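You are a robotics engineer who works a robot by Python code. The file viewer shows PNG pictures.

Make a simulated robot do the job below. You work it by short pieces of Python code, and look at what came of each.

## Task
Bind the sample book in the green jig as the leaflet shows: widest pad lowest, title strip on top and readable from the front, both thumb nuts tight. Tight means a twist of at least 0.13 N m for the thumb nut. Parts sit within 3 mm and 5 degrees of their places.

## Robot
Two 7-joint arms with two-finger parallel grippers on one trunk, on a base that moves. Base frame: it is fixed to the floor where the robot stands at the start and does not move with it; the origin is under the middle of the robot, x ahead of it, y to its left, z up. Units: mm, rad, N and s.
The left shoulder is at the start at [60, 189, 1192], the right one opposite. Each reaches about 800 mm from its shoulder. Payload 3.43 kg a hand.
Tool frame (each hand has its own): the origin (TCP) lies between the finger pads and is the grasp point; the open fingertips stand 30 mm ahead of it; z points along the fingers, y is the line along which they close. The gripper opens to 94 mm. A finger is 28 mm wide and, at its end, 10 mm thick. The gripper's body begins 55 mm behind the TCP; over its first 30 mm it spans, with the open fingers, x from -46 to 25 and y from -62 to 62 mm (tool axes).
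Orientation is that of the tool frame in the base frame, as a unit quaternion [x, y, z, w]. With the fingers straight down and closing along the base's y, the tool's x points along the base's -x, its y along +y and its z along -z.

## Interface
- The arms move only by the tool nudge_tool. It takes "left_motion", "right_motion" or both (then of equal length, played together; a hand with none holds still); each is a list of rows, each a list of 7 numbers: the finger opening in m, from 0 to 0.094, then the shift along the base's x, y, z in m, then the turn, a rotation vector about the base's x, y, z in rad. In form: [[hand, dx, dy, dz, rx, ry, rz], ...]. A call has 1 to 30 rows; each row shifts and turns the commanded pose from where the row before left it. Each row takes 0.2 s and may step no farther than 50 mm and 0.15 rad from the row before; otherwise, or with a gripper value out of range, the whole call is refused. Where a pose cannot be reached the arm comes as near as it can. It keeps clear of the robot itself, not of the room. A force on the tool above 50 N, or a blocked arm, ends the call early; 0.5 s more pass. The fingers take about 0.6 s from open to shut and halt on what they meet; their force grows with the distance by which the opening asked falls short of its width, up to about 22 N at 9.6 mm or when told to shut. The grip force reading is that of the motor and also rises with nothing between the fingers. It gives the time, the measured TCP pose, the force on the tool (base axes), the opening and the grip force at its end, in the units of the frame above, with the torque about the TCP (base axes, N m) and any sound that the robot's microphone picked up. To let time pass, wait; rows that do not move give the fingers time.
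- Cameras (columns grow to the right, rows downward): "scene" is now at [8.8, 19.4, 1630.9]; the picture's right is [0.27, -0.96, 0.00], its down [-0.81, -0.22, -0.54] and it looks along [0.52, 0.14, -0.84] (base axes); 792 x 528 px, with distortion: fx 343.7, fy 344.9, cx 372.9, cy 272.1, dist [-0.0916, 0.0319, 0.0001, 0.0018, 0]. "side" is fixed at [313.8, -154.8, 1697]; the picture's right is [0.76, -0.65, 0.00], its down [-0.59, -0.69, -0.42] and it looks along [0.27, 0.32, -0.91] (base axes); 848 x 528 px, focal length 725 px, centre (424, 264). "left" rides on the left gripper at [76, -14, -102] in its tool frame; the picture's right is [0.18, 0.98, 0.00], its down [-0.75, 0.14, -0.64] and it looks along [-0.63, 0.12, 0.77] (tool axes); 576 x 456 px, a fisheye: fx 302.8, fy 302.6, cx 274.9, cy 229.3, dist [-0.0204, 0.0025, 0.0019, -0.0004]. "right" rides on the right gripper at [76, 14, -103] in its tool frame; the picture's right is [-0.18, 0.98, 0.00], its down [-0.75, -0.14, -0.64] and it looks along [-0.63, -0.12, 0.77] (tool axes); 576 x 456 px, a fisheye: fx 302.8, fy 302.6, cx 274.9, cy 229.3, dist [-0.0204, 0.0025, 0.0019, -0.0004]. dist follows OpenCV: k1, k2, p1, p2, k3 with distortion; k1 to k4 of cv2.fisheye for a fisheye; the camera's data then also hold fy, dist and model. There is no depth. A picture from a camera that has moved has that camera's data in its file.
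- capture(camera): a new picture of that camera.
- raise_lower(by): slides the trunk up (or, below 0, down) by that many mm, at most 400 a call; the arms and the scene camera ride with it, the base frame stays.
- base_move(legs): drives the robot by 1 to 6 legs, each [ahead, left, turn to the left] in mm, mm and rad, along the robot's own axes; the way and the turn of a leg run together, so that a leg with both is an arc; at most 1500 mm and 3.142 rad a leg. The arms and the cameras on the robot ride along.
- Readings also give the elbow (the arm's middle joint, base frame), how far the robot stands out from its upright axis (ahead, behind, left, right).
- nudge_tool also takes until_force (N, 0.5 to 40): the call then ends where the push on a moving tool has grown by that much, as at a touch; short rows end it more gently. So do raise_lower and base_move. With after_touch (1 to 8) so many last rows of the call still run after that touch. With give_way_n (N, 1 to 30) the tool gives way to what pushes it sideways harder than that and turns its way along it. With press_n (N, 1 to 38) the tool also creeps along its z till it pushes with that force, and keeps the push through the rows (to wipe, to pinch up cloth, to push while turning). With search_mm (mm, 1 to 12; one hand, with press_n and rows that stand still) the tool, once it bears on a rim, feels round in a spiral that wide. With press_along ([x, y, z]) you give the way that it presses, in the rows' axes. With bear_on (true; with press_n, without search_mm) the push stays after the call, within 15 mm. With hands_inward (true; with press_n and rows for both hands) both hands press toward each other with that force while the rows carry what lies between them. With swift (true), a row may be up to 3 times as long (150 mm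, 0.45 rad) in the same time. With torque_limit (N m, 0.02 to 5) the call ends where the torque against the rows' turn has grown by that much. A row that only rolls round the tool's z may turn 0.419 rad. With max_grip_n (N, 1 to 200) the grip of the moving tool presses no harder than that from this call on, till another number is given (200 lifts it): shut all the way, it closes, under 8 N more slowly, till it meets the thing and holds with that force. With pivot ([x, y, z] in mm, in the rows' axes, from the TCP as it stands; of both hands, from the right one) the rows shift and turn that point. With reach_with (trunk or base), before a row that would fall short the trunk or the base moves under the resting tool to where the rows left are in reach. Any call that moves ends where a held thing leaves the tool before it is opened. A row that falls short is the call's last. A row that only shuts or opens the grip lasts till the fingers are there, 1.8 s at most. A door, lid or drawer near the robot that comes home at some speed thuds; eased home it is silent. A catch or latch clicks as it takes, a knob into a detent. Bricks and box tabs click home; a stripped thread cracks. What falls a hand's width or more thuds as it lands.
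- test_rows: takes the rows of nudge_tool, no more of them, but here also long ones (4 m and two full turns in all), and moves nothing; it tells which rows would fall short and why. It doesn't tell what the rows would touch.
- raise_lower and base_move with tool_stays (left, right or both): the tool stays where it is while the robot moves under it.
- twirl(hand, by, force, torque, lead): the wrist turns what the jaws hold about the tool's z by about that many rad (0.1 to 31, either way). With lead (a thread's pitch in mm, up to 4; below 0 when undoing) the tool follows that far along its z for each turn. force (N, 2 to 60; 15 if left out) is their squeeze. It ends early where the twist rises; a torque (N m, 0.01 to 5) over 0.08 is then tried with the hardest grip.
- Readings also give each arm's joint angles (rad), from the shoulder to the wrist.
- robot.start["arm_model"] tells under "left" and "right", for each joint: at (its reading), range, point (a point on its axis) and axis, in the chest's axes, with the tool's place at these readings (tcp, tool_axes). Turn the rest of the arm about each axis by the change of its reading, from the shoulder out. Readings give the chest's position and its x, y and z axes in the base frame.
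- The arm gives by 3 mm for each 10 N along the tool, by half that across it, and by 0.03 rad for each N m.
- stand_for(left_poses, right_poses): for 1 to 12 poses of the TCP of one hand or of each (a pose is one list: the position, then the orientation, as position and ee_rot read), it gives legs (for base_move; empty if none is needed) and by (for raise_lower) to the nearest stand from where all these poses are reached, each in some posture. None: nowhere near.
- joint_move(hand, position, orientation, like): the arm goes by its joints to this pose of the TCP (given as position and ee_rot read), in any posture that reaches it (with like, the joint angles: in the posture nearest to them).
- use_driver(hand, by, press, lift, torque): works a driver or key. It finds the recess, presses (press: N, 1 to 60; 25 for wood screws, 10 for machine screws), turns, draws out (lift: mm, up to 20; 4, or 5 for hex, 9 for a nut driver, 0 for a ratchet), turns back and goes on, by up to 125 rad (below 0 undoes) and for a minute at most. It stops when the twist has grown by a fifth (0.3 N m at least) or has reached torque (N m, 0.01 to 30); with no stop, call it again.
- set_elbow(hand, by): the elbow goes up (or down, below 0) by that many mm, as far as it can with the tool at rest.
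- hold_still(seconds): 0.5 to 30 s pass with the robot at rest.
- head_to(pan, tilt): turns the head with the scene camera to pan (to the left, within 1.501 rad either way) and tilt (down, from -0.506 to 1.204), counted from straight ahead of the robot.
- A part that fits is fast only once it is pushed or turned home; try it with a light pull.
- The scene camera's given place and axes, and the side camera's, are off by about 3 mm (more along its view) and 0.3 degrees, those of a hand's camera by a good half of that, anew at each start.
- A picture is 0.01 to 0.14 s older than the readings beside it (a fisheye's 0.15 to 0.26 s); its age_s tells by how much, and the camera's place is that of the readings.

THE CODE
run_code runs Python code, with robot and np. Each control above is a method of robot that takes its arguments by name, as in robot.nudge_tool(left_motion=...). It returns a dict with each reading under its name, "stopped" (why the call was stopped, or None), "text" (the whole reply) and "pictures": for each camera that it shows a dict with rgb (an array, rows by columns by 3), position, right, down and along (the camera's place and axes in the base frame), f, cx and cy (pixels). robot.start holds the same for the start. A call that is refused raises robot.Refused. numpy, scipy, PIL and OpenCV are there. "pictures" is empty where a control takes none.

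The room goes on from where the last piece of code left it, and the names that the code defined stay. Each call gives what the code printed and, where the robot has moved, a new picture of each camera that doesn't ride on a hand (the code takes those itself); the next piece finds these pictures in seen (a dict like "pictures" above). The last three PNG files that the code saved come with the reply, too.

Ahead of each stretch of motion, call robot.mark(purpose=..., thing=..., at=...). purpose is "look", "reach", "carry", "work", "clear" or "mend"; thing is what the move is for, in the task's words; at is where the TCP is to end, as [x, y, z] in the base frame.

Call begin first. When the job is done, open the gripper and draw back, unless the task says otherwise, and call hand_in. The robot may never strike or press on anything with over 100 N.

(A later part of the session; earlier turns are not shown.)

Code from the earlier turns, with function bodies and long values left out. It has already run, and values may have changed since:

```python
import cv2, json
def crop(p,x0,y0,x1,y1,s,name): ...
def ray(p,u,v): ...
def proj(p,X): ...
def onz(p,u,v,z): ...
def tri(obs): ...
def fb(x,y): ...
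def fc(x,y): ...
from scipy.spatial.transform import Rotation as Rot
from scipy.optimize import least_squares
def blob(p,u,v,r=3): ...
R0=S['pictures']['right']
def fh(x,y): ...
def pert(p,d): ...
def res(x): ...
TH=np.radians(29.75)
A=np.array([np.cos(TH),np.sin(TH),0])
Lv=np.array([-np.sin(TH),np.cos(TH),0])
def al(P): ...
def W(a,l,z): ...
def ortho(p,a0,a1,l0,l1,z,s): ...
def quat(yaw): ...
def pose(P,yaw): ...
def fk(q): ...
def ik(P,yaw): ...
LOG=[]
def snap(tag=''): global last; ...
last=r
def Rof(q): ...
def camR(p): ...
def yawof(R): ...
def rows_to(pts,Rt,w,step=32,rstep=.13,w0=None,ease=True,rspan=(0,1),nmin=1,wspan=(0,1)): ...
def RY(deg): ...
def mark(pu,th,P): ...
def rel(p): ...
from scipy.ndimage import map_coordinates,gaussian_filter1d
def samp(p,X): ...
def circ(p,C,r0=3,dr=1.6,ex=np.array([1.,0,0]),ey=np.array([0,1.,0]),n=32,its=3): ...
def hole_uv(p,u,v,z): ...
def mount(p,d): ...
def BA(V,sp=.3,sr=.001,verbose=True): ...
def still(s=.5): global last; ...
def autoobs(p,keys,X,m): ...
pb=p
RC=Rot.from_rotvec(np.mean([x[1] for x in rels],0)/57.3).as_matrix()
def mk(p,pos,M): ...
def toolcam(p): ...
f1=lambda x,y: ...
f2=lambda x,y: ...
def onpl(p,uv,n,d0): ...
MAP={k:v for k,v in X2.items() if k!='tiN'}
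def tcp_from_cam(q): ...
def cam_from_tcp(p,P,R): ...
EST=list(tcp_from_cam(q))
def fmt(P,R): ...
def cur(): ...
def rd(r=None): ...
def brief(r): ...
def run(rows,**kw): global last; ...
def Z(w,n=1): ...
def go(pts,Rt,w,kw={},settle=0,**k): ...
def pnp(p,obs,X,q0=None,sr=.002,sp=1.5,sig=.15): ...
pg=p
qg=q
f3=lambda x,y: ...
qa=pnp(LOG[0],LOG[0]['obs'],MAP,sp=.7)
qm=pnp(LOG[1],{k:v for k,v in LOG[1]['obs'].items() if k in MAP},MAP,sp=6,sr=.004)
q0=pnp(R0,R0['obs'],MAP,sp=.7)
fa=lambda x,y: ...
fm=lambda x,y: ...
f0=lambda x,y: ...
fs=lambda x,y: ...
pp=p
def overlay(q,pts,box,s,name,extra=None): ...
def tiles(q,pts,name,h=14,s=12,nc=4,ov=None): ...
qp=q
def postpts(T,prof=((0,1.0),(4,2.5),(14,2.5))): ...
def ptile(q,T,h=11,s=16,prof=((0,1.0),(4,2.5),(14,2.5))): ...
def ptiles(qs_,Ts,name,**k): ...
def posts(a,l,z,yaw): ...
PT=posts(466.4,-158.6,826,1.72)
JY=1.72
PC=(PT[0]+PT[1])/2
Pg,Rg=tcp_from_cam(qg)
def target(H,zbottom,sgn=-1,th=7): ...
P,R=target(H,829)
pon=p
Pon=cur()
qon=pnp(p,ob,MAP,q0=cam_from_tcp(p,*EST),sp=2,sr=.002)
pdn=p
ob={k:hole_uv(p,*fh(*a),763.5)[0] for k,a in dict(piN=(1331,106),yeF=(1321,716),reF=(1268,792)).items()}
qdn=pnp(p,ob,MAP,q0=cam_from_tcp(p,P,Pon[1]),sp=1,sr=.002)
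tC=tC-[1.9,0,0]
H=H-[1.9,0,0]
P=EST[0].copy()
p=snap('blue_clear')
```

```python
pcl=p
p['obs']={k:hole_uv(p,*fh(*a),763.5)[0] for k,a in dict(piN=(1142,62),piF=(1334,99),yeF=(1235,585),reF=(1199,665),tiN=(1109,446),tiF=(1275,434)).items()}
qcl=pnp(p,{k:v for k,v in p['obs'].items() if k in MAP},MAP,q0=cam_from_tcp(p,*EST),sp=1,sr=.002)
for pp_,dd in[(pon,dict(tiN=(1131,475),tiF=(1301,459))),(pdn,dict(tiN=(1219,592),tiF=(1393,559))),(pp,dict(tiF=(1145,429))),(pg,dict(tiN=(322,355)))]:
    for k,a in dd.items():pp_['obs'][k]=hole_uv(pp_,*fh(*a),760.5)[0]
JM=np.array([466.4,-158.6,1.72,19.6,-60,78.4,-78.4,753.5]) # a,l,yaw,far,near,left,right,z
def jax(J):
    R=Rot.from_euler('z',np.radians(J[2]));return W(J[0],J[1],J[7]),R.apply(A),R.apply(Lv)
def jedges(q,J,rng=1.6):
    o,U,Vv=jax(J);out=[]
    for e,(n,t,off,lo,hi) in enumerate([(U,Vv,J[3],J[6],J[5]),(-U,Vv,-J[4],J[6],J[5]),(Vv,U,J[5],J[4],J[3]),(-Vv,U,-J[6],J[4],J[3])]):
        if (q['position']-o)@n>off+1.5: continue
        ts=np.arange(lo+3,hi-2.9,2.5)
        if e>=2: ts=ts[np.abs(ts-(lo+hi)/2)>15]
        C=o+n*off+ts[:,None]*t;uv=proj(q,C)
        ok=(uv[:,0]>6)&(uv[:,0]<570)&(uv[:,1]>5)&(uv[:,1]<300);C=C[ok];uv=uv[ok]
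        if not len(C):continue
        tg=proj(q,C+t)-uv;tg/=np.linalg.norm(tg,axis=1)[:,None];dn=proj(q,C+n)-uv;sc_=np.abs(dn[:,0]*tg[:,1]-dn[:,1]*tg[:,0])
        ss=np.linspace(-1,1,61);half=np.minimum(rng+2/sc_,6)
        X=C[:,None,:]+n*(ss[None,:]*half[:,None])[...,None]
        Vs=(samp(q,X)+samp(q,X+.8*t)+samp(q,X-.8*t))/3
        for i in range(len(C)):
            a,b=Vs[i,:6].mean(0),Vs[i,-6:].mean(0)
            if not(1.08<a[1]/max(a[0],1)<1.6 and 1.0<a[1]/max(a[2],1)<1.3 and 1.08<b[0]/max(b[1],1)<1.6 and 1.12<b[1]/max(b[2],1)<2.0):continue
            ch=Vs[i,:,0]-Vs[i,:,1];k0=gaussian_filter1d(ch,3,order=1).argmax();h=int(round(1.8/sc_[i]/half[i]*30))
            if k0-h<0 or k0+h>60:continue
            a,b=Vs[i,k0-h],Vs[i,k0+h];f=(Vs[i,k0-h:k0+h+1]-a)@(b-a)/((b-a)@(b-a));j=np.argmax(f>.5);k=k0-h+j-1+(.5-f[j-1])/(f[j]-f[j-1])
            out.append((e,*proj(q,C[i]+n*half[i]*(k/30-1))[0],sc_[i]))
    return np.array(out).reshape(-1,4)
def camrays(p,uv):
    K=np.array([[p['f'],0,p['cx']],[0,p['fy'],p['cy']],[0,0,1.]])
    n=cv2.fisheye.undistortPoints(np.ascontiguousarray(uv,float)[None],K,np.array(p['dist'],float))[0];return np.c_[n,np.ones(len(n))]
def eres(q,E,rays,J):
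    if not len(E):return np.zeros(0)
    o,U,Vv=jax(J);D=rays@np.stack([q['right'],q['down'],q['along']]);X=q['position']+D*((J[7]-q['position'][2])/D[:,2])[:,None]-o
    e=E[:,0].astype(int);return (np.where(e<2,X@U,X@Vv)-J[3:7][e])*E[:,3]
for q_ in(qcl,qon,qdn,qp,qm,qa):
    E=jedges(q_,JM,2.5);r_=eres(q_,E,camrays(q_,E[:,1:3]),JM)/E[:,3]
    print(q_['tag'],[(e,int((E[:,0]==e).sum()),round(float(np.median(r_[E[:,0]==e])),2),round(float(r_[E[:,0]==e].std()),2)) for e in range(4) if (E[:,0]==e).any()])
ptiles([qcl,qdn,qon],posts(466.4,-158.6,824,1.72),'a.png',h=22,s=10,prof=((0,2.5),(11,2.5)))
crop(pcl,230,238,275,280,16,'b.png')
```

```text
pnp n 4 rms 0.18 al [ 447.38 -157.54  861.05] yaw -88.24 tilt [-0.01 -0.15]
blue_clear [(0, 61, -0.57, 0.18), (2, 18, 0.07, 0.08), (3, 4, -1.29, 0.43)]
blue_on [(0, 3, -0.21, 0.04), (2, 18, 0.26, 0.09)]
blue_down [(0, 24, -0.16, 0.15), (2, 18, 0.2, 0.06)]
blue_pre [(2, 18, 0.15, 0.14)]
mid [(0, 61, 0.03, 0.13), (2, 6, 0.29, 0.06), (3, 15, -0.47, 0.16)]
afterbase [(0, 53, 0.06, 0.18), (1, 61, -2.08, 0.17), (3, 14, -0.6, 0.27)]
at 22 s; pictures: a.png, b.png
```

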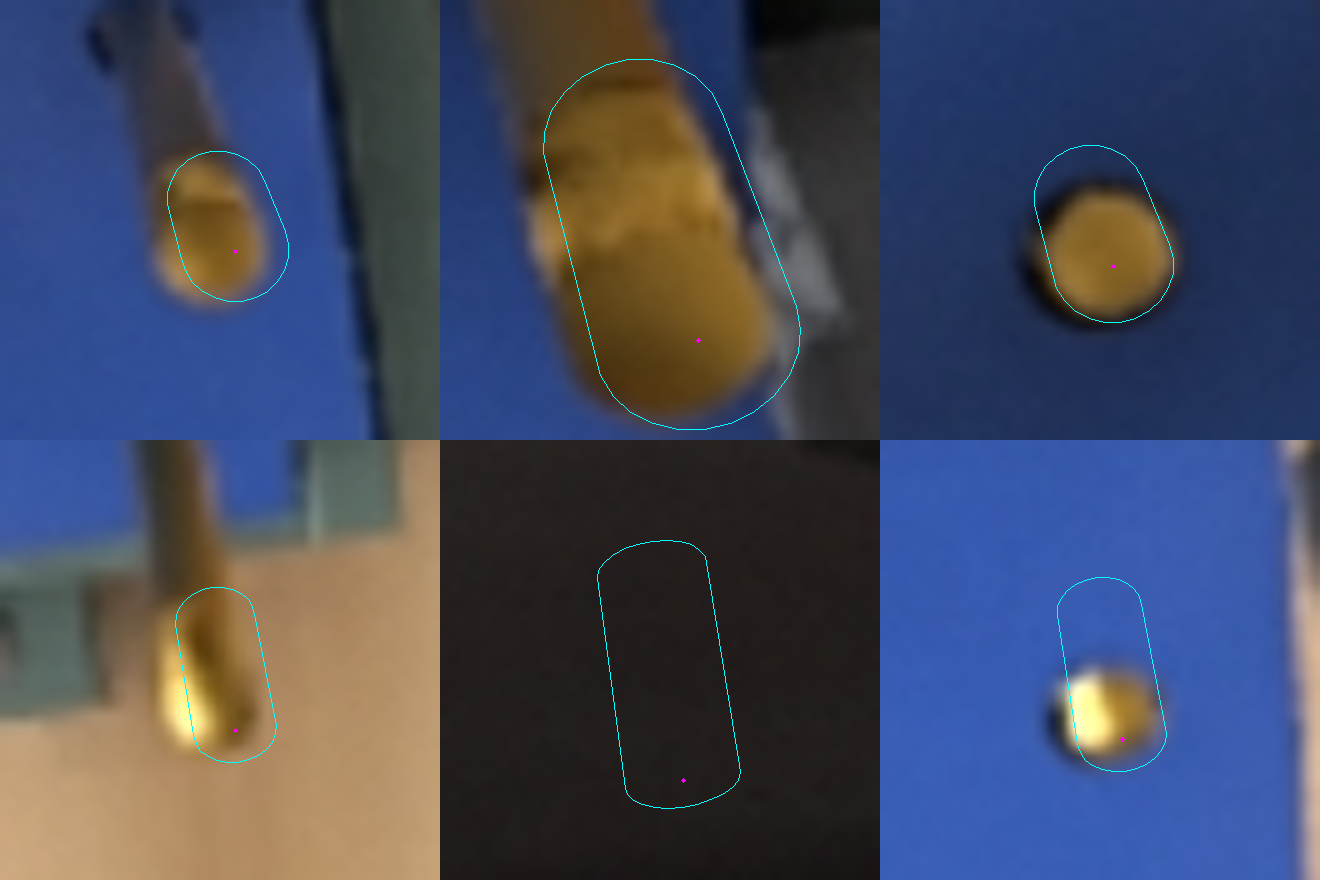

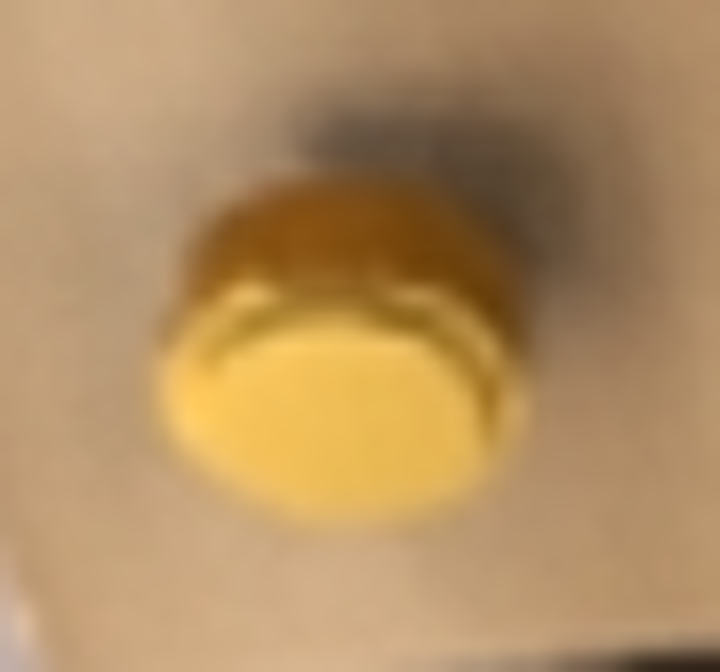

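```python
def tileuv(q,T,x,y,h,s):
    u,v=np.round(proj(q,T-[0,0,6])[0]).astype(int);u=max(u,h);v=max(v,h);return (u-h+(x%(2*h*s)+.5)/s-.5,v-h+(y%(2*h*s)+.5)/s-.5)
T4=posts(466.4,-158.6,824,1.72);T6=posts(466.4,-158.5,826,1.72)
tipobs={'blue_clear':[tileuv(qcl,T4[0],211,254,22,10),tileuv(qcl,T4[1],207,708,22,10)],'blue_down':[tileuv(qdn,T4[0],665,318,22,10),None],
 'blue_on':[tileuv(qon,T4[0],1107,254,22,10),tileuv(qon,T4[1],1110,708,22,10)],'mid':[tileuv(qm,T6[0],534,166,11,16),tileuv(qm,T6[1],517,542,11,16)],'blue_pre':[tileuv(qp,T6[0],153,221,11,16),None]}
qb=pnp(pb,{k:v for k,v in pb['obs'].items() if k in MAP},MAP,sp=.7)
QV=[q0,qa,qm,qb,qg,qp,qon,qdn,qcl];PV=[R0,LOG[0],LOG[1],pb,pg,pp,pon,pdn,pcl]
JM[4]=-62
EE=[jedges(q_,JM,2) for q_ in QV];RR=[camrays(q_,E[:,1:3]) if len(E) else None for q_,E in zip(QV,EE)]
M0=dict(MAP);M0['tiN']=W(585,-216,760.5);M0['tiF']=W(665,-216,760.5);nm=sorted(M0);n=len(PV)
def unpack(x):
    J=JM.copy();J[2:]=x[7:13];return [pert(mount(p_,x[:6]),x[13+6*i:19+6*i]) for i,p_ in enumerate(PV)],dict(zip(nm,x[13+6*n:].reshape(-1,3))),J
def f(x):
    Q,X,J=unpack(x);r=[]
    for i,(p_,q_) in enumerate(zip(PV,Q)):
        d=x[13+6*i:19+6*i];ks=list(p_['obs'])
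        r+=[((proj(q_,[X[k] for k in ks])-[p_['obs'][k] for k in ks])/.13).ravel(),d[:3]/(6 if i==2 else .7),d[3:]/(.004 if i==2 else .002),eres(q_,EE[i],RR[i],J)/.45]
    r+=[x[:3]/2,x[3:6]/.003,[(X[k][2]-x[6]+(3 if k[:2]=='ti' else 0))/(.5 if k[:2]=='ti' else .05) for k in nm],[(np.linalg.norm(X[k]-X[k[:2]+'F'])-80)/.05 for k in nm if k[2]=='N']]
    return np.concatenate(r)
s=least_squares(f,np.r_[np.zeros(6),763.5,JM[2:],np.zeros(6*n),np.array([M0[k] for k in nm]).ravel()],x_scale='jac',loss='soft_l1',f_scale=2,max_nfev=25)
Q,X4,J4=unpack(s.x);m4=s.x[:6].copy();print(s.cost,'mount(tool)',RC@m4[:3],RC@m4[3:]*57.3,s.x[6],J4)
for k in nm:print(k,al(X4[k]))
for q_ in Q:print(q_.get('tag'),fmt(*tcp_from_cam(q_)),'| read',fmt(q_['tcp'],Rof(q_['q'])))
QD={q_.get('tag'):q_ for q_ in Q}
for i in(0,1):
    X,e=tri([(QD[t],*o[i]) for t,o in tipobs.items() if o[i]]);print(al(X),e)
    for t,o in tipobs.items():
        if o[i]:print('  ',t,al(onz(QD[t],*o[i],X[2])))
```

```text
pnp n 12 rms 0.05 al [ 620.87 -150.49  830.27] yaw 0.00 tilt [ 0.13 -0.01]
74.14280782287403 mount(tool) [-1.1   0.2  -0.01] [ 0.   -0.15 -0.08] 763.5670962338617 [ 466.4  -158.6     1.75   21.1   -60.46   79.35  -77.47  754.75]
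blF [ 666.55 -130.41  763.57]
blN [ 586.54 -130.63  763.56]
grF [ 667.26 -395.27  763.57]
grN [ 587.26 -395.05  763.57]
orF [665.9   68.4  763.57]
orN [585.89  68.04 763.56]
piF [665.19 -85.09 763.56]
piN [585.2  -85.32 763.59]
reF [ 666.17 -339.67  763.57]
reN [ 586.17 -339.63  763.56]
teF [666.09   3.94 763.57]
teN [586.11   3.56 763.57]
tiF [ 666.68 -214.81  759.69]
tiN [ 586.69 -215.13  759.72]
yeF [ 668.44 -289.39  763.58]
yeN [ 588.43 -287.76  763.56]
None al [ 264.28 -229.53 1035.64] yaw -29.60 tilt [ 0.12 -0.14] | read al [ 264.07 -230.41 1035.6 ] yaw -29.75 tilt [-0.06 -0.1 ]
afterbase al [ 482.39  -55.34 1036.55] yaw 0.21 tilt [-0.06 -0.19] | read al [ 483.77  -56.62 1036.  ] yaw 0.05 tilt [-0.03 -0.11]
mid al [ 554.2  -107.53  929.89] yaw 0.17 tilt [-0.05 -0.17] | read al [ 553.3  -107.87  930.2 ] yaw 0.05 tilt [-0.17 -0.19]
overblue3 al [ 622.28 -149.21  830.29] yaw 0.20 tilt [0.21 0.02] | read al [ 622.85 -149.01  830.9 ] yaw 0.16 tilt [0. 0.]
gripblue al [ 624.32 -149.64  785.33] yaw 0.22 tilt [-0.09  0.03] | read al [ 624.18 -150.11  785.3 ] yaw 0.16 tilt [-0.3  0.2]
blue_pre al [ 508.68 -156.97  868.55] yaw -88.19 tilt [ 0.27 -0.04] | read al [ 508.74 -156.81  867.4 ] yaw -88.32 tilt [0.35 0.08]
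blue_on al [ 448.42 -156.04  842.39] yaw -88.15 tilt [ 0.28 -0.11] | read al [ 448.52 -155.57  842.5 ] yaw -88.32 tilt [0.2  0.12]
blue_down al [ 448.08 -156.58  783.44] yaw -88.10 tilt [ 0.44 -0.15] | read al [ 448.2  -156.53  783.1 ] yaw -88.16 tilt [0.51 0.04]
blue_clear al [ 449.66 -156.15  860.3 ] yaw -88.16 tilt [-0.03 -0.39] | read al [ 448.51 -154.98  860.2 ] yaw -88.16 tilt [-0.04 -0.16]
[ 466.38 -117.61  821.96] [0.08, 0.28, 0.38, 0.05, 0.33]
   blue_clear [ 466.35 -117.69  821.96]
   blue_down [ 466.19 -117.36  821.96]
   blue_on [ 466.73 -117.47  821.96]
   mid [ 466.43 -117.64  821.96]
   blue_pre [ 466.13 -117.87  821.96]
[ 468.98 -199.29  818.71] [0.36, 0.26, 0.11]
   blue_clear [ 468.62 -199.28  818.71]
   blue_on [ 469.24 -199.32  818.71]
   mid [ 469.09 -199.27  818.71]
at 22 s; pictures: none, as the robot has not moved
```

```python
MAP=dict(X4);JM=J4.copy();JY=1.75;ZT=823.5
PT=posts(467.6,-157.65,ZT,JY);PC=(PT[0]+PT[1])/2
RC=RC@Rot.from_rotvec(m4[3:]).as_matrix()
EST[:]=tcp_from_cam(QD['blue_clear'])
INFO=dict(bl=(60,1,'blue pad'),te=(55,1,'teal pad'),gr=(50,1,'green pad'),ye=(45,-1,'yellow pad'),**{'or':(40,1,'orange pad')},re=(35,1,'red pad'),pi=(30,-1,'pink pad'),ti=(25,1,'title strip'))
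GONE={'bl'}
def padpose(n):
    w,sg,_=INFO[n];d=MAP[n+'F']-MAP[n+'N'];yaw=np.degrees(np.arctan2(d[1],d[0])-TH)
    c=(MAP[n+'F']+MAP[n+'N'])/2-sg*(w/2-11)*Rot.from_euler('z',np.radians(yaw)).apply(Lv);return c,yaw
def rackobs(q,skip=()):
    ob={};P,R=tcp_from_cam(q)
    for k,X in MAP.items():
        if k[:2] in GONE or k[:2] in skip:continue
        u,v=proj(q,X)[0]
        if not(10<u<566 and 10<v<300):continue
        C,r_,e=circ(q,X,dr=2.6);C,r_,e=circ(q,C)
        if abs(r_-2.9)<.35 and e<.2 and np.linalg.norm(C-X)<3.5:ob[k]=tuple(proj(q,C)[0])
    return ob
def holes_in_hand(p,n):
    P,R=rd();q=cam_from_tcp(p,P,R);uv=[]
    for k in 'NF':
        X=MAP[n+k];u=blob(q,*proj(q,X)[0],12 if k=='N' else 8)
        C,r_,e=circ(q,onz(q,*u,X[2]),dr=2.2);C,r_,e=circ(q,C,dr=1.0);uv.append(proj(q,C)[0]);print('  hole',k,al(C),'moved',al(C-X)[:2],'r %.2f e %.2f'%(r_,e))
    Xs=np.array([onz(q,*u,X[2]) for u in uv]);k=80/np.linalg.norm(Xs[0]-Xs[1]);Xs=q['position']+(Xs-q['position'])*k
    H=R.inv().apply(Xs-P);print('H',H.ravel());return H
def pick(n,dz=21.3):
    global H,pgr
    w,sg,name=INFO[n];c,yaw=padpose(n);G=c+[0,0,dz];P,R=cur()
    mark('reach',name,G)
    d=G-P;d[2]=0;L=np.linalg.norm(d);mid=P+d/L*min(105,.65*L);mid[2]=max(P[2],862)
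    rows=rows_to([mid,G+[0,0,52],G],RY(yaw),w+16,step=36,rstep=.145,rspan=(0,.8))
    run(rows+Z(w+16)+Z(0,3))
    pgr=snap('grip'+n);H=holes_in_hand(pgr,n)
    crop(pgr,0,0,576,330,2.5,'a.png');tiles(toolcam(pgr),H,'b.png',nc=2,s=10)
pick('te')
```

```text
t 26.4 READ al [625.23 -11.23 784.5 ] yaw 0.16 tilt [-0.52  0.26] | EST al [626.18 -12.75 784.87] yaw 0.27 tilt [-0.  0.] 
   F [0.3, -0.1, -0.4] T [-0.01, 0.02, 0.0] w 53.9 g 22.2 stop None []
  hole N [586.16   5.5  763.57] moved [0.05 1.94] r 3.18 e 0.05
  hole F [666.06   5.45 763.57] moved [-0.03  1.51] r 3.11 e 0.07
H [ 38.79  16.74  21.52 -41.21  16.48  20.78]
at 26 s; pictures: scene, side, a.png, b.png
```

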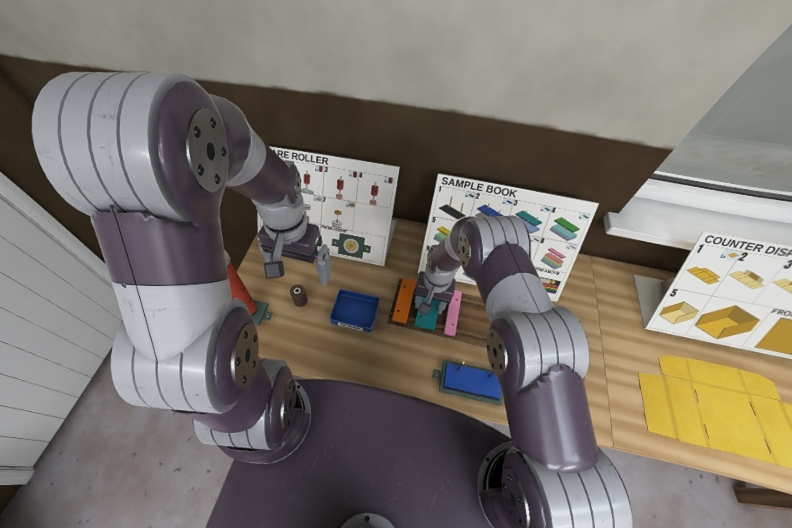

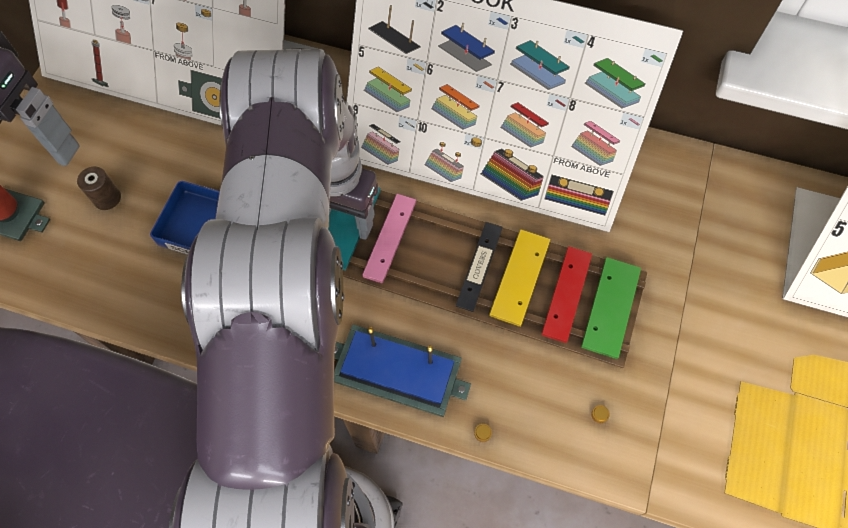

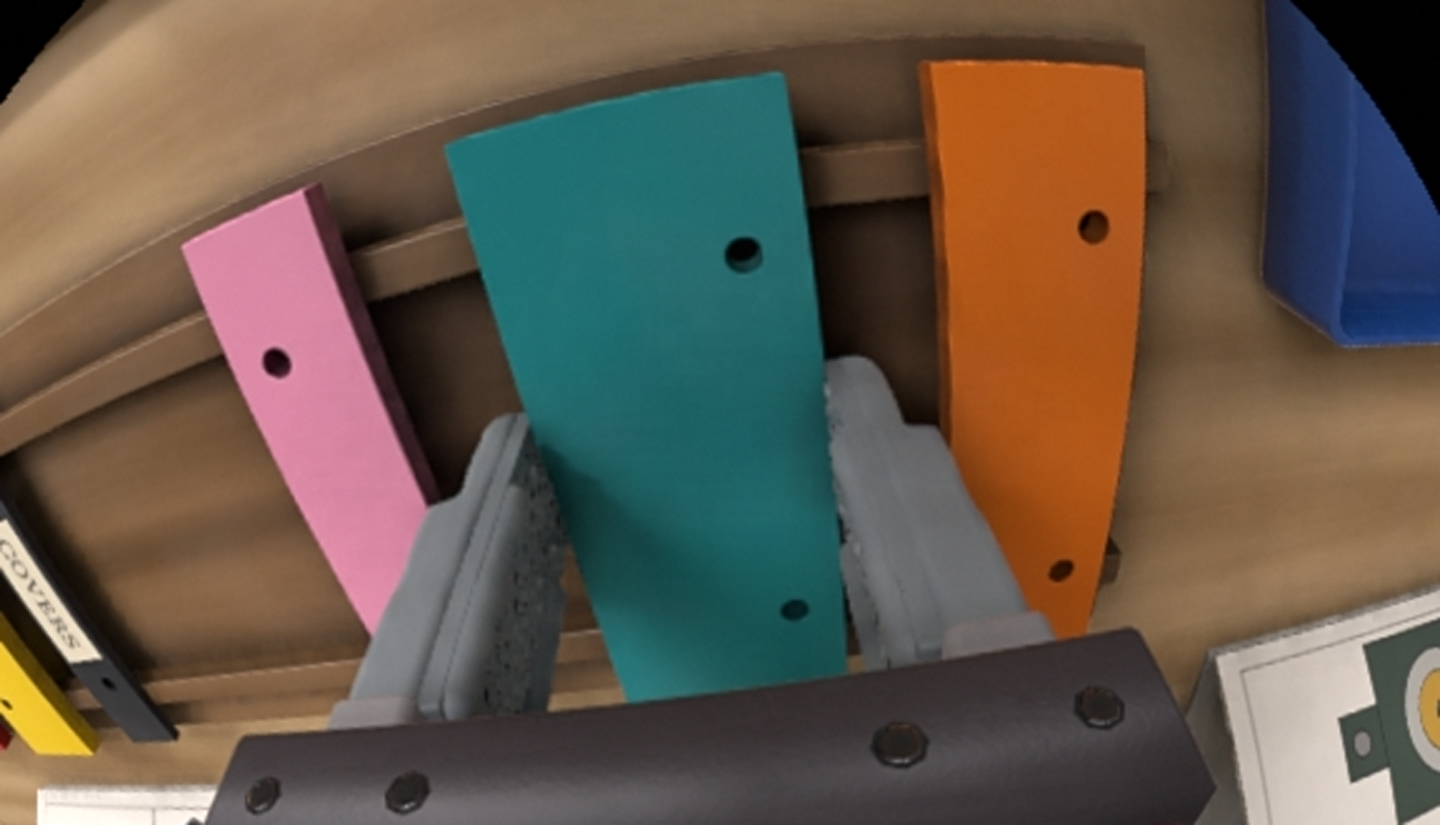

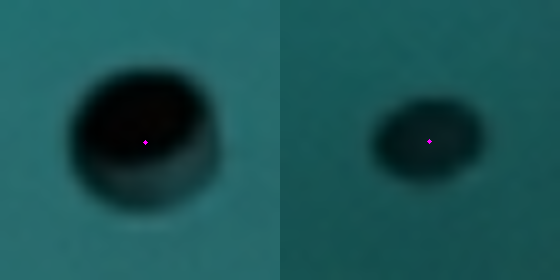

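```python
def locate(p,q0=None,sp=1.0,sr=.002,rack=True):
    Pr,Rr=rd();Pc,Rc=tcp_from_cam(mount(p,m4))
    q0=q0 or cam_from_tcp(p,(Pr+Pc)/2,Rot.concatenate([Rr,Rc]).mean());q=q0
    for it in range(2):
        E=jedges(q,JM,2.5 if it==0 else 1.2);rays=camrays(q,E[:,1:3]) if len(E) else None
        ob=rackobs(q) if rack else {};ks=list(ob)
        def f(d):
            qq=pert(q0,d);r=[eres(qq,E,rays,JM)/.4,d[:3]/sp,d[3:]/sr]
            if ks:r.append(((proj(qq,[MAP[k] for k in ks])-[ob[k] for k in ks])/.2).ravel())
            return np.concatenate(r)
        s=least_squares(f,np.zeros(6),x_scale=[1,1,1,.003,.003,.003],loss='soft_l1',f_scale=1.5);q=pert(q0,s.x)
    print('locate edges',np.bincount(E[:,0].astype(int),minlength=4),'rms %.2f'%(np.sqrt((s.fun[:len(E)]**2).mean())*.4 if len(E) else 0),ks,'rms %.2f'%(np.sqrt((s.fun[len(E)+6:]**2).mean())*.2 if ks else 0),fmt(*tcp_from_cam(q)))
    return q
def target(H,ztop,sg,R=None):
    d=H[0]-H[1]
    if R is None:R=RY(-sg*90+JY+np.degrees(np.arctan2(d[1],d[0])))*Rot.from_euler('y',np.arctan2(d[2],d[0]))
    return np.r_[PC[:2],ztop]-R.apply(H.mean(0)),R
BIAS={1:W(1.2,0,0),-1:W(1.2,0,0)}
def herr(q,sg):
    P,R=tcp_from_cam(q);Hw=P+R.apply(H);Hw=Hw if sg>0 else Hw[::-1]
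    e=np.array([al(t-h) for t,h in zip(PT,Hw)]);print('post minus hole L,R',e.ravel());return e
def carry(n):
    global qh,err
    w,sg,name=INFO[n];GONE.add(n);th=3 if n=='ti' else 7
    P,R=target(H,ZT+th+5,sg);P=P+BIAS[sg];P0_=EST[0].copy()
    mark('carry',name,target(H,ZS+th,sg)[0])
    d=P-P0_;m=P0_+d*.3;m[2]=P[2]+14
    go([P0_+[0,0,40],m,P+[0,0,14],P],R,0,step=34,rspan=(.16,.85),rstep=.145,settle=2)
    p=snap('hover'+n);qh=locate(p);err=herr(qh,sg)
    crop(p,0,0,576,330,2.5,'a.png');tiles(toolcam(p),H,'b.png',nc=2,s=10)
ZS=761.4
carry('te')
```

```text
t 30.9 READ al [ 450.96 -157.54  857.3 ] yaw -87.80 tilt [0.13 0.89] | EST al [ 452.16 -157.2   856.66] yaw -88.06 tilt [-0.02  0.52] 
   F [-0.2, -1.1, -0.1] T [-0.01, 0.0, 0.01] w 53.9 g 21.7 stop None []
locate edges [ 3  3 19  0] rms 0.15 ['piF', 'piN', 'tiN', 'yeF', 'yeN'] rms 0.12 al [ 451.14 -157.54  856.94] yaw -87.85 tilt [0.02 0.73]
post minus hole L,R [ -0.05   0.21 -12.43  -0.34   0.2  -12.14]
at 31 s; pictures: scene, side, a.png, b.png
```

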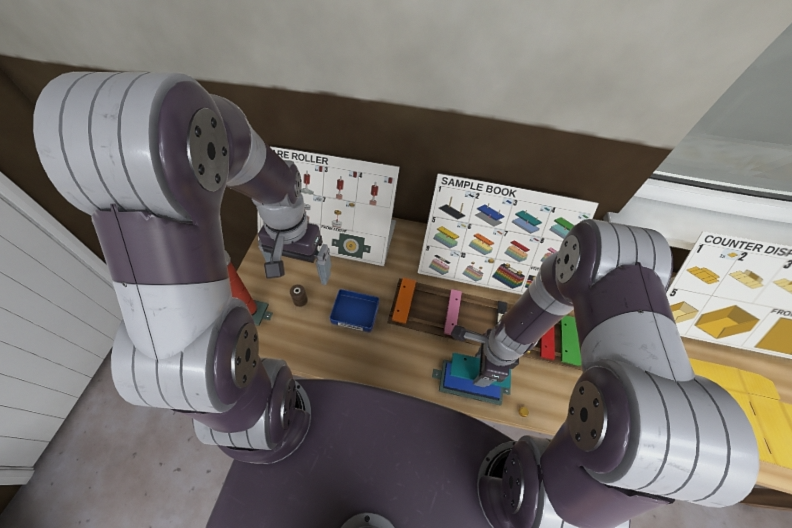

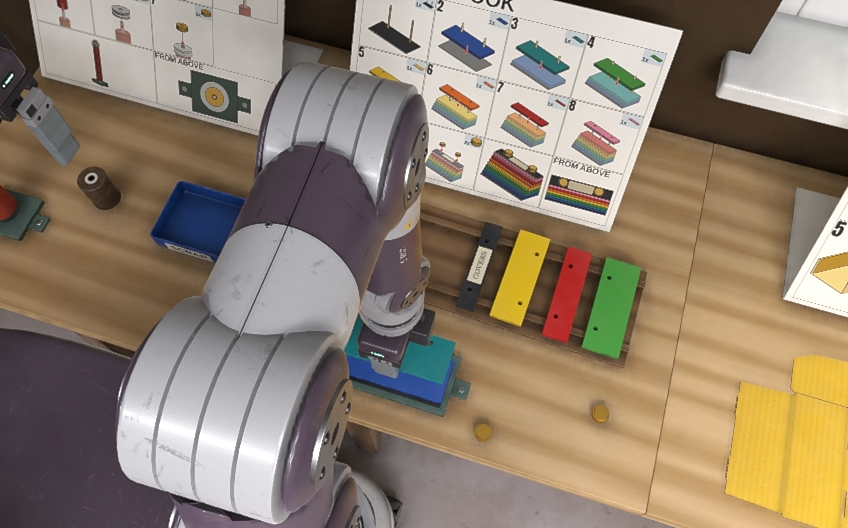

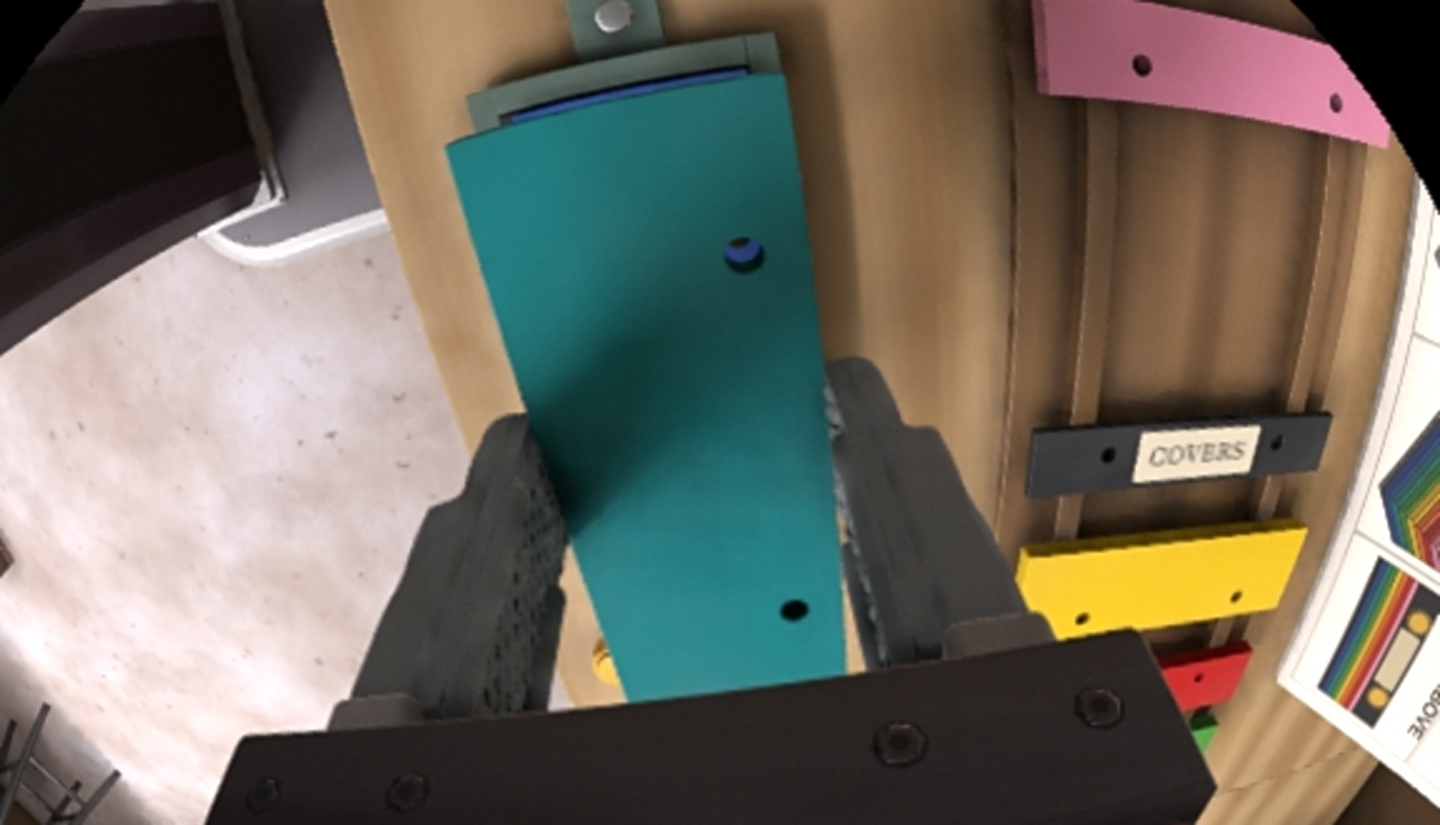

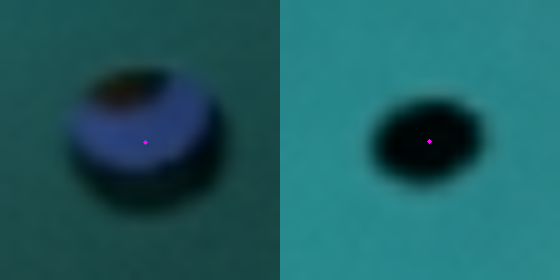

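```python
def lower(n):
    global ZS,seated
    w,sg,name=INFO[n];th=3 if n=='ti' else 7
    Pa,Ra=tcp_from_cam(qh);e=err.mean(0);dy=np.degrees((err[1,0]-err[0,0])/80)
    zf=ZS+th+H[:,2].mean();EST[0][2]=Pa[2];P,R=cur()
    cor=W(e[0],e[1],0);Rn=Rot.from_euler('z',np.radians(dy))*R
    D=Pa[2]-zf+3.5-3;k=int(np.ceil(D/5))
    rows=[[0.]+[float(x) for x in (cor+[0,0,-3])/1000]+[0,0,float(np.radians(dy))]]+[[0.,0,0,float(-D/k/1000),0,0,0]]*k
    r=run(rows,until_force=4)
    if r['stopped']:EST[:]=[np.r_[(P+cor)[:2],r['right_position'][2]],Rn]
    gap=r['right_position'][2]-zf;seated=abs(gap)<2.2;print('gap to expected seat %.2f'%gap,r['right_joint angles'],r['right_elbow'])
    p=snap('down'+n);crop(p,0,0,576,330,2.5,'c.png');return seated
def release(n):
    global ZS
    w,sg,name=INFO[n];ZS+=3 if n=='ti' else 7
    P=EST[0].copy();P[2]=862;mark('clear',name,P)
    run(Z(w+13,2)+rows_to([P],None,w+13,step=30))
if lower('te'):release('te')
```

```text
t 32.5 READ al [ 449.36 -158.12  840.  ] yaw -88.42 tilt [-0.06  0.77] | EST al [ 449.36 -158.12  840.  ] yaw -88.42 tilt [-0.06  0.77] 
   F [0.3, 0.4, -1.0] T [0.05, 0.0, -0.02] w 53.9 g 22.2 stop stopped in row 5 (right hand): the force on the tool changed by as much as was asked; the commanded pose now lies on the row's line, as far along as the tool got ["stopped in row 5 (right hand): the force on the tool changed by as much as was asked; the commanded pose now lies on the row's line, as far along as the tool got"]
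gap to expected seat 50.45 [-0.068, 0.305, 1.194, 1.614, 0.471, 0.03, 1.138] [431.7, 62.4, 1316.2]
at 32 s; pictures: scene, side, c.png
```

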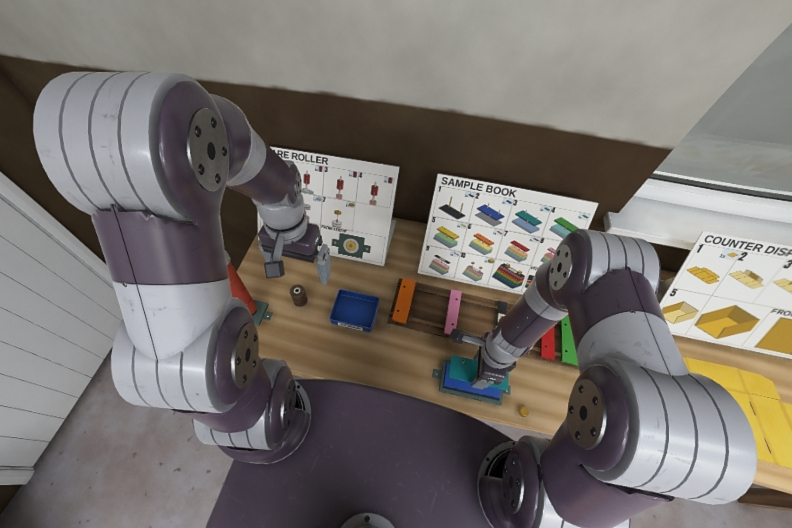

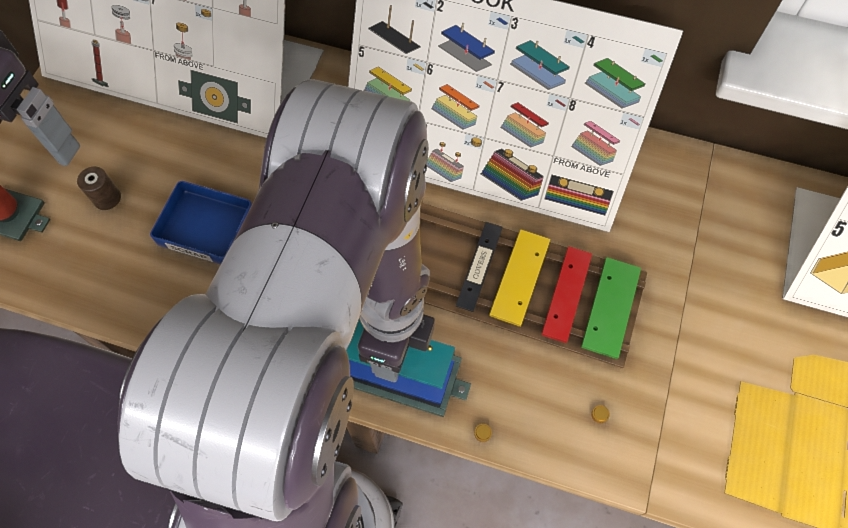

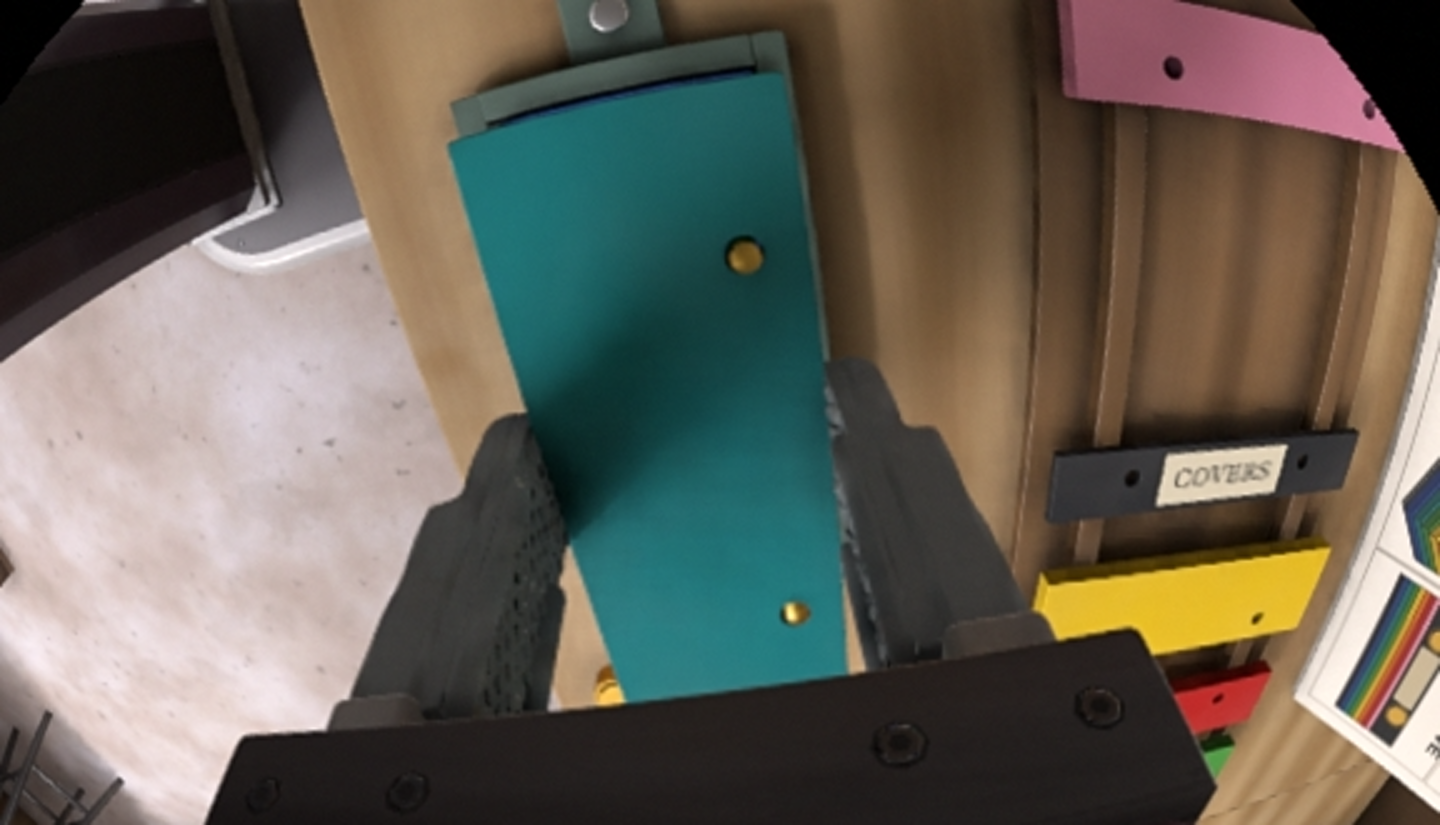

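```python
p=LOG[-1];qh=locate(p);err=herr(qh,1);print(fmt(*EST))
tiles(toolcam(p),H,'b.png',nc=2,s=14)
ptiles([qh],PT,'a.png',h=18,s=12,prof=((0,.5),(1,2),(2.5,2.5),(4,2.5)))
print(last['text'])
```

```text
locate edges [ 3  3 19  0] rms 0.19 ['piN', 'reF', 'tiN'] rms 0.10 al [ 450.33 -157.04  841.39] yaw -88.35 tilt [-0.02  0.69]
post minus hole L,R [ 0.43 -0.14  3.16  0.84 -0.13  3.39]
al [ 451.97 -156.99  840.  ] yaw -88.26 tilt [-0.02  0.52]
time: 32.5
left_position: [280.5, 459.0, 1077.7]
left_ee_rot: [-0.257, 0.966, 0.0, 0.0]
left_contact_force: [0.0, 0.1, 0.6]
left_torque: [0.03, -0.01, 0.03]
left_width: 94.2
left_grasp_force: 0.1
left_joint angles: [0.213, 0.038, 0.305, 2.18, 0.0, 0.62, -0.213]
left_elbow: [138.5, 333.4, 1483.2]
right_position: [468.6, 85.7, 840.0]
right_ee_rot: [0.49, 0.872, 0.003, -0.006]
right_contact_force: [0.3, 0.4, -1.0]
right_torque: [0.05, 0.0, -0.02]
right_width: 53.9
right_grasp_force: 22.2
right_joint angles: [-0.068, 0.305, 1.194, 1.614, 0.471, 0.03, 1.138]
right_elbow: [431.7, 62.4, 1316.2]
right joints allow a turn about the tool's z of: [4.189, -4.538]
trunk travel left (down, up): [-760.0, 230.0]
robot x, y, heading: [111.3, 75.5, 0.522]
stands out: [381.0, 247.0, 310.0, 261.0]
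chest position: [116.1, 80.7, 1188.2]
chest axes: [[0.868, 0.4965, -0.0011], [-0.4965, 0.868, -0.0001], [0.0009, 0.0006, 1.0]]
head pan, tilt: [0.271, 1.0]
stopped in row 5 (right hand): the force on the tool changed by as much as was asked; the commanded pose now lies on the row's line, as far along as the tool got
at 32 s; pictures: b.png, a.png
```

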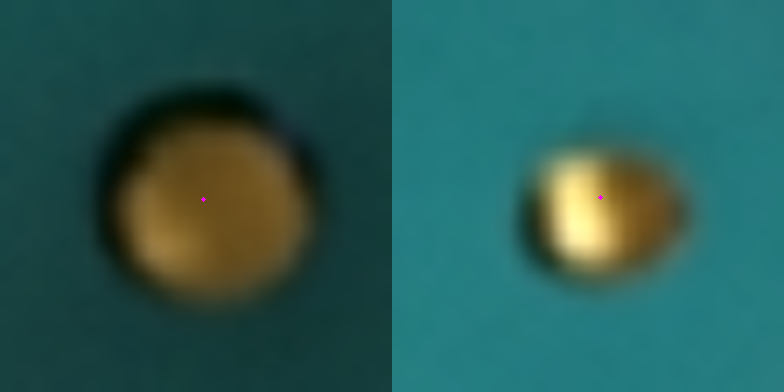

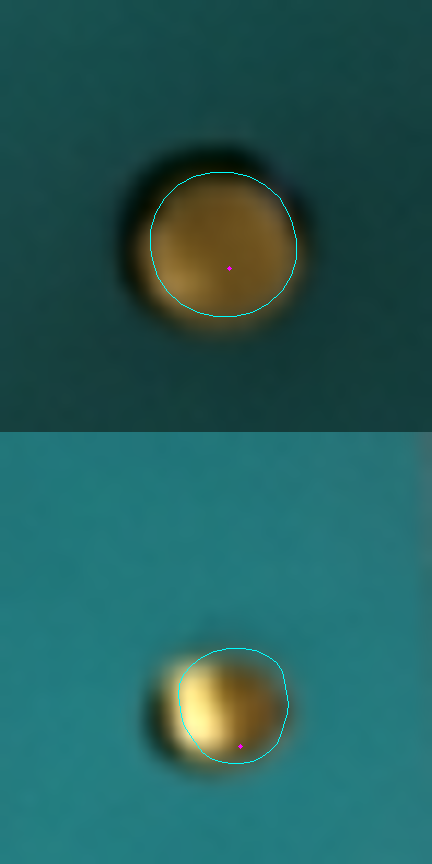

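```python
def trunk(by,**kw):
    global last
    last=robot.raise_lower(by=by,**kw);EST[0][2]=last['right_position'][2];brief(last);print(last['right_joint angles'],last['chest position'])
trunk(-54,until_force=6)
print('gap',last['right_position'][2]-(ZS+7+H[:,2].mean()))
p=snap('downte');crop(p,0,0,576,330,2.5,'c.png')
```

```text
t 36.7 READ al [ 450.19 -156.87  788.6 ] yaw -88.32 tilt [-0.29  1.16] | EST al [ 451.97 -156.99  788.6 ] yaw -88.26 tilt [-0.02  0.52] 
   F [0.4, 0.1, -0.7] T [0.0, -0.01, 0.05] w 53.9 g 22.3 stop the force on the tool changed by as much as was asked; the commanded pose is now the measured one ['stopped: the force on the tool changed by as much as was asked; the commanded pose is now the measured one']
[-0.061, 0.284, 1.211, 1.602, 0.407, 0.049, 1.197] [115.4, 80.2, 1134.9]
gap -0.9513582944921382
at 37 s; pictures: scene, side, c.png
```

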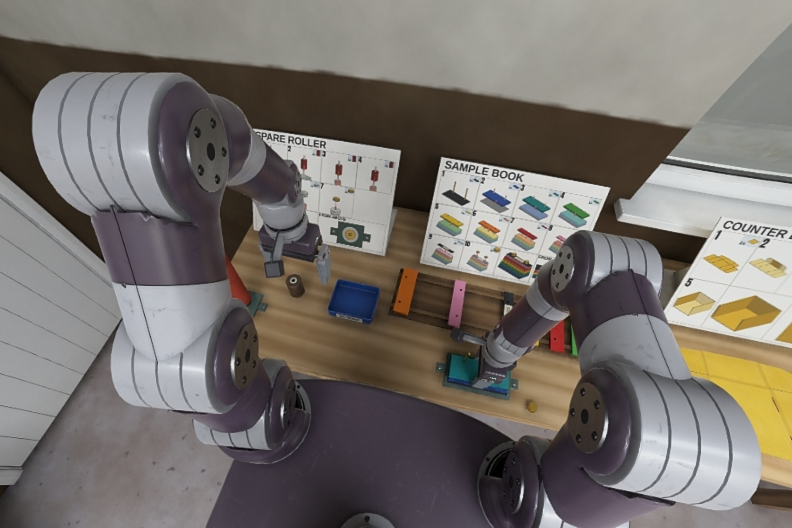

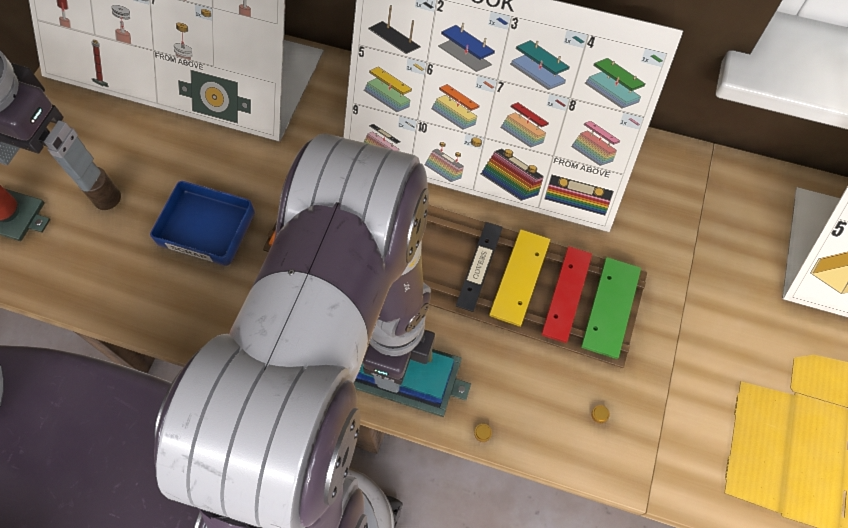

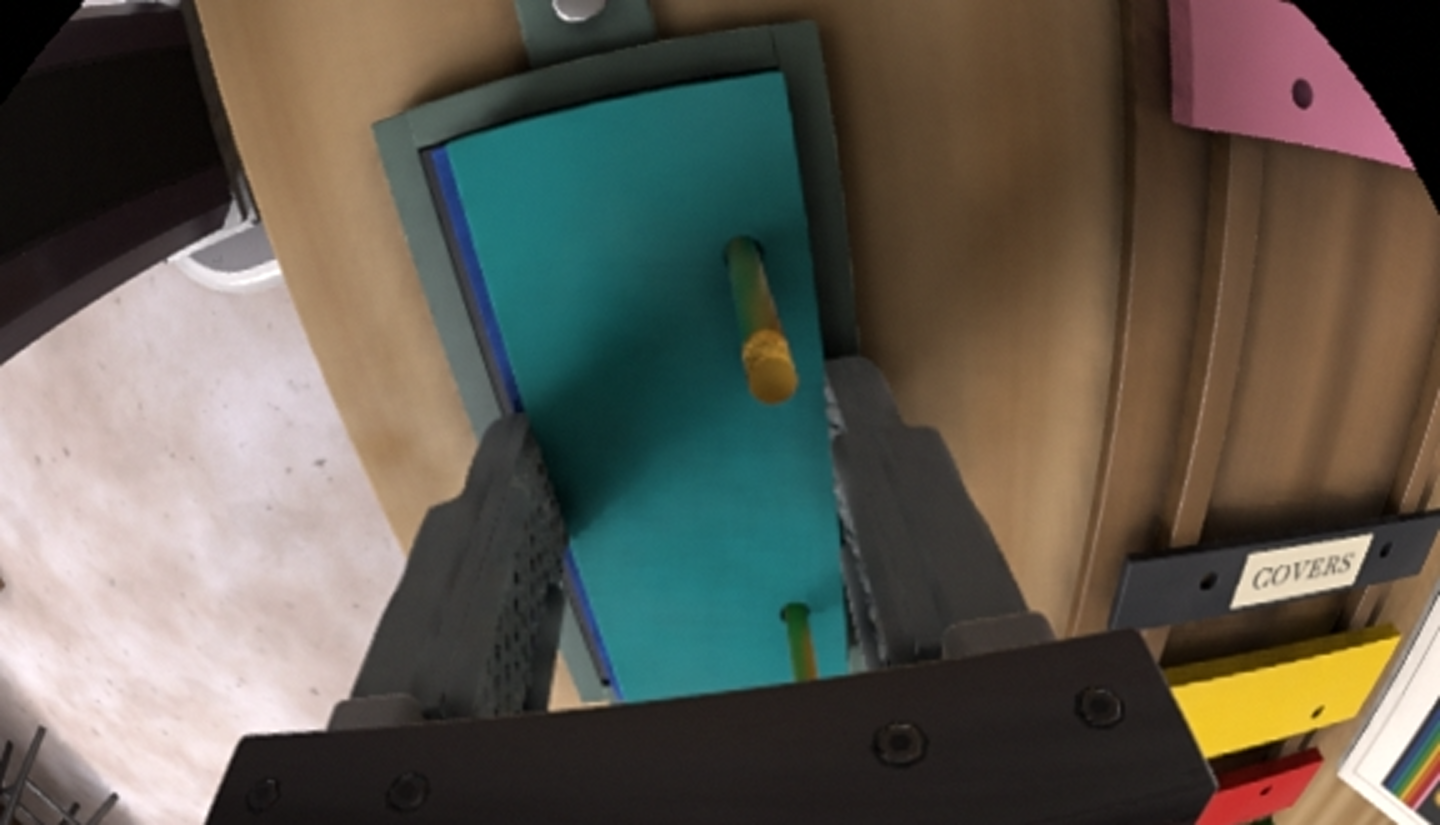

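```python
q=locate(p);EST[:]=tcp_from_cam(q)
release('te');print(last['right_joint angles'])
pick('gr');print(last['right_joint angles'])
```

```text
locate edges [25 33 19  3] rms 0.28 ['piN'] rms 0.20 al [ 450.59 -157.6   789.94] yaw -88.35 tilt [-0.22  1.16]
t 38.6 READ al [ 450.89 -156.46  860.9 ] yaw -88.32 tilt [-0.29  1.16] | EST al [ 450.59 -157.6   862.  ] yaw -88.35 tilt [-0.22  1.16] 
   F [-0.1, 0.6, 0.4] T [0.04, 0.0, -0.03] w 68.0 g 0.0 stop None []
[-0.063, 0.23, 0.85, 1.967, 0.201, 0.098, 1.405]
t 44.1 READ al [ 629.07 -409.18  783.9 ] yaw -0.20 tilt [-0.14 -0.08] | EST al [ 627.22 -409.16  784.87] yaw -0.16 tilt [ 0. -0.] 
   F [-0.8, -0.1, 0.0] T [0.02, -0.01, -0.01] w 49.2 g 21.9 stop None []
  hole N [ 588.37 -395.01  763.57] moved [1.11 0.04] r 3.26 e 0.06
  hole F [ 668.8  -395.15  763.57] moved [1.54 0.12] r 3.17 e 0.09
H [ 40.88  14.06  19.76 -39.12  14.2   19.56]
[0.496, 1.049, 0.471, 0.984, -0.003, 0.637, -0.49]
at 44 s; pictures: scene, side, a.png, b.png
```

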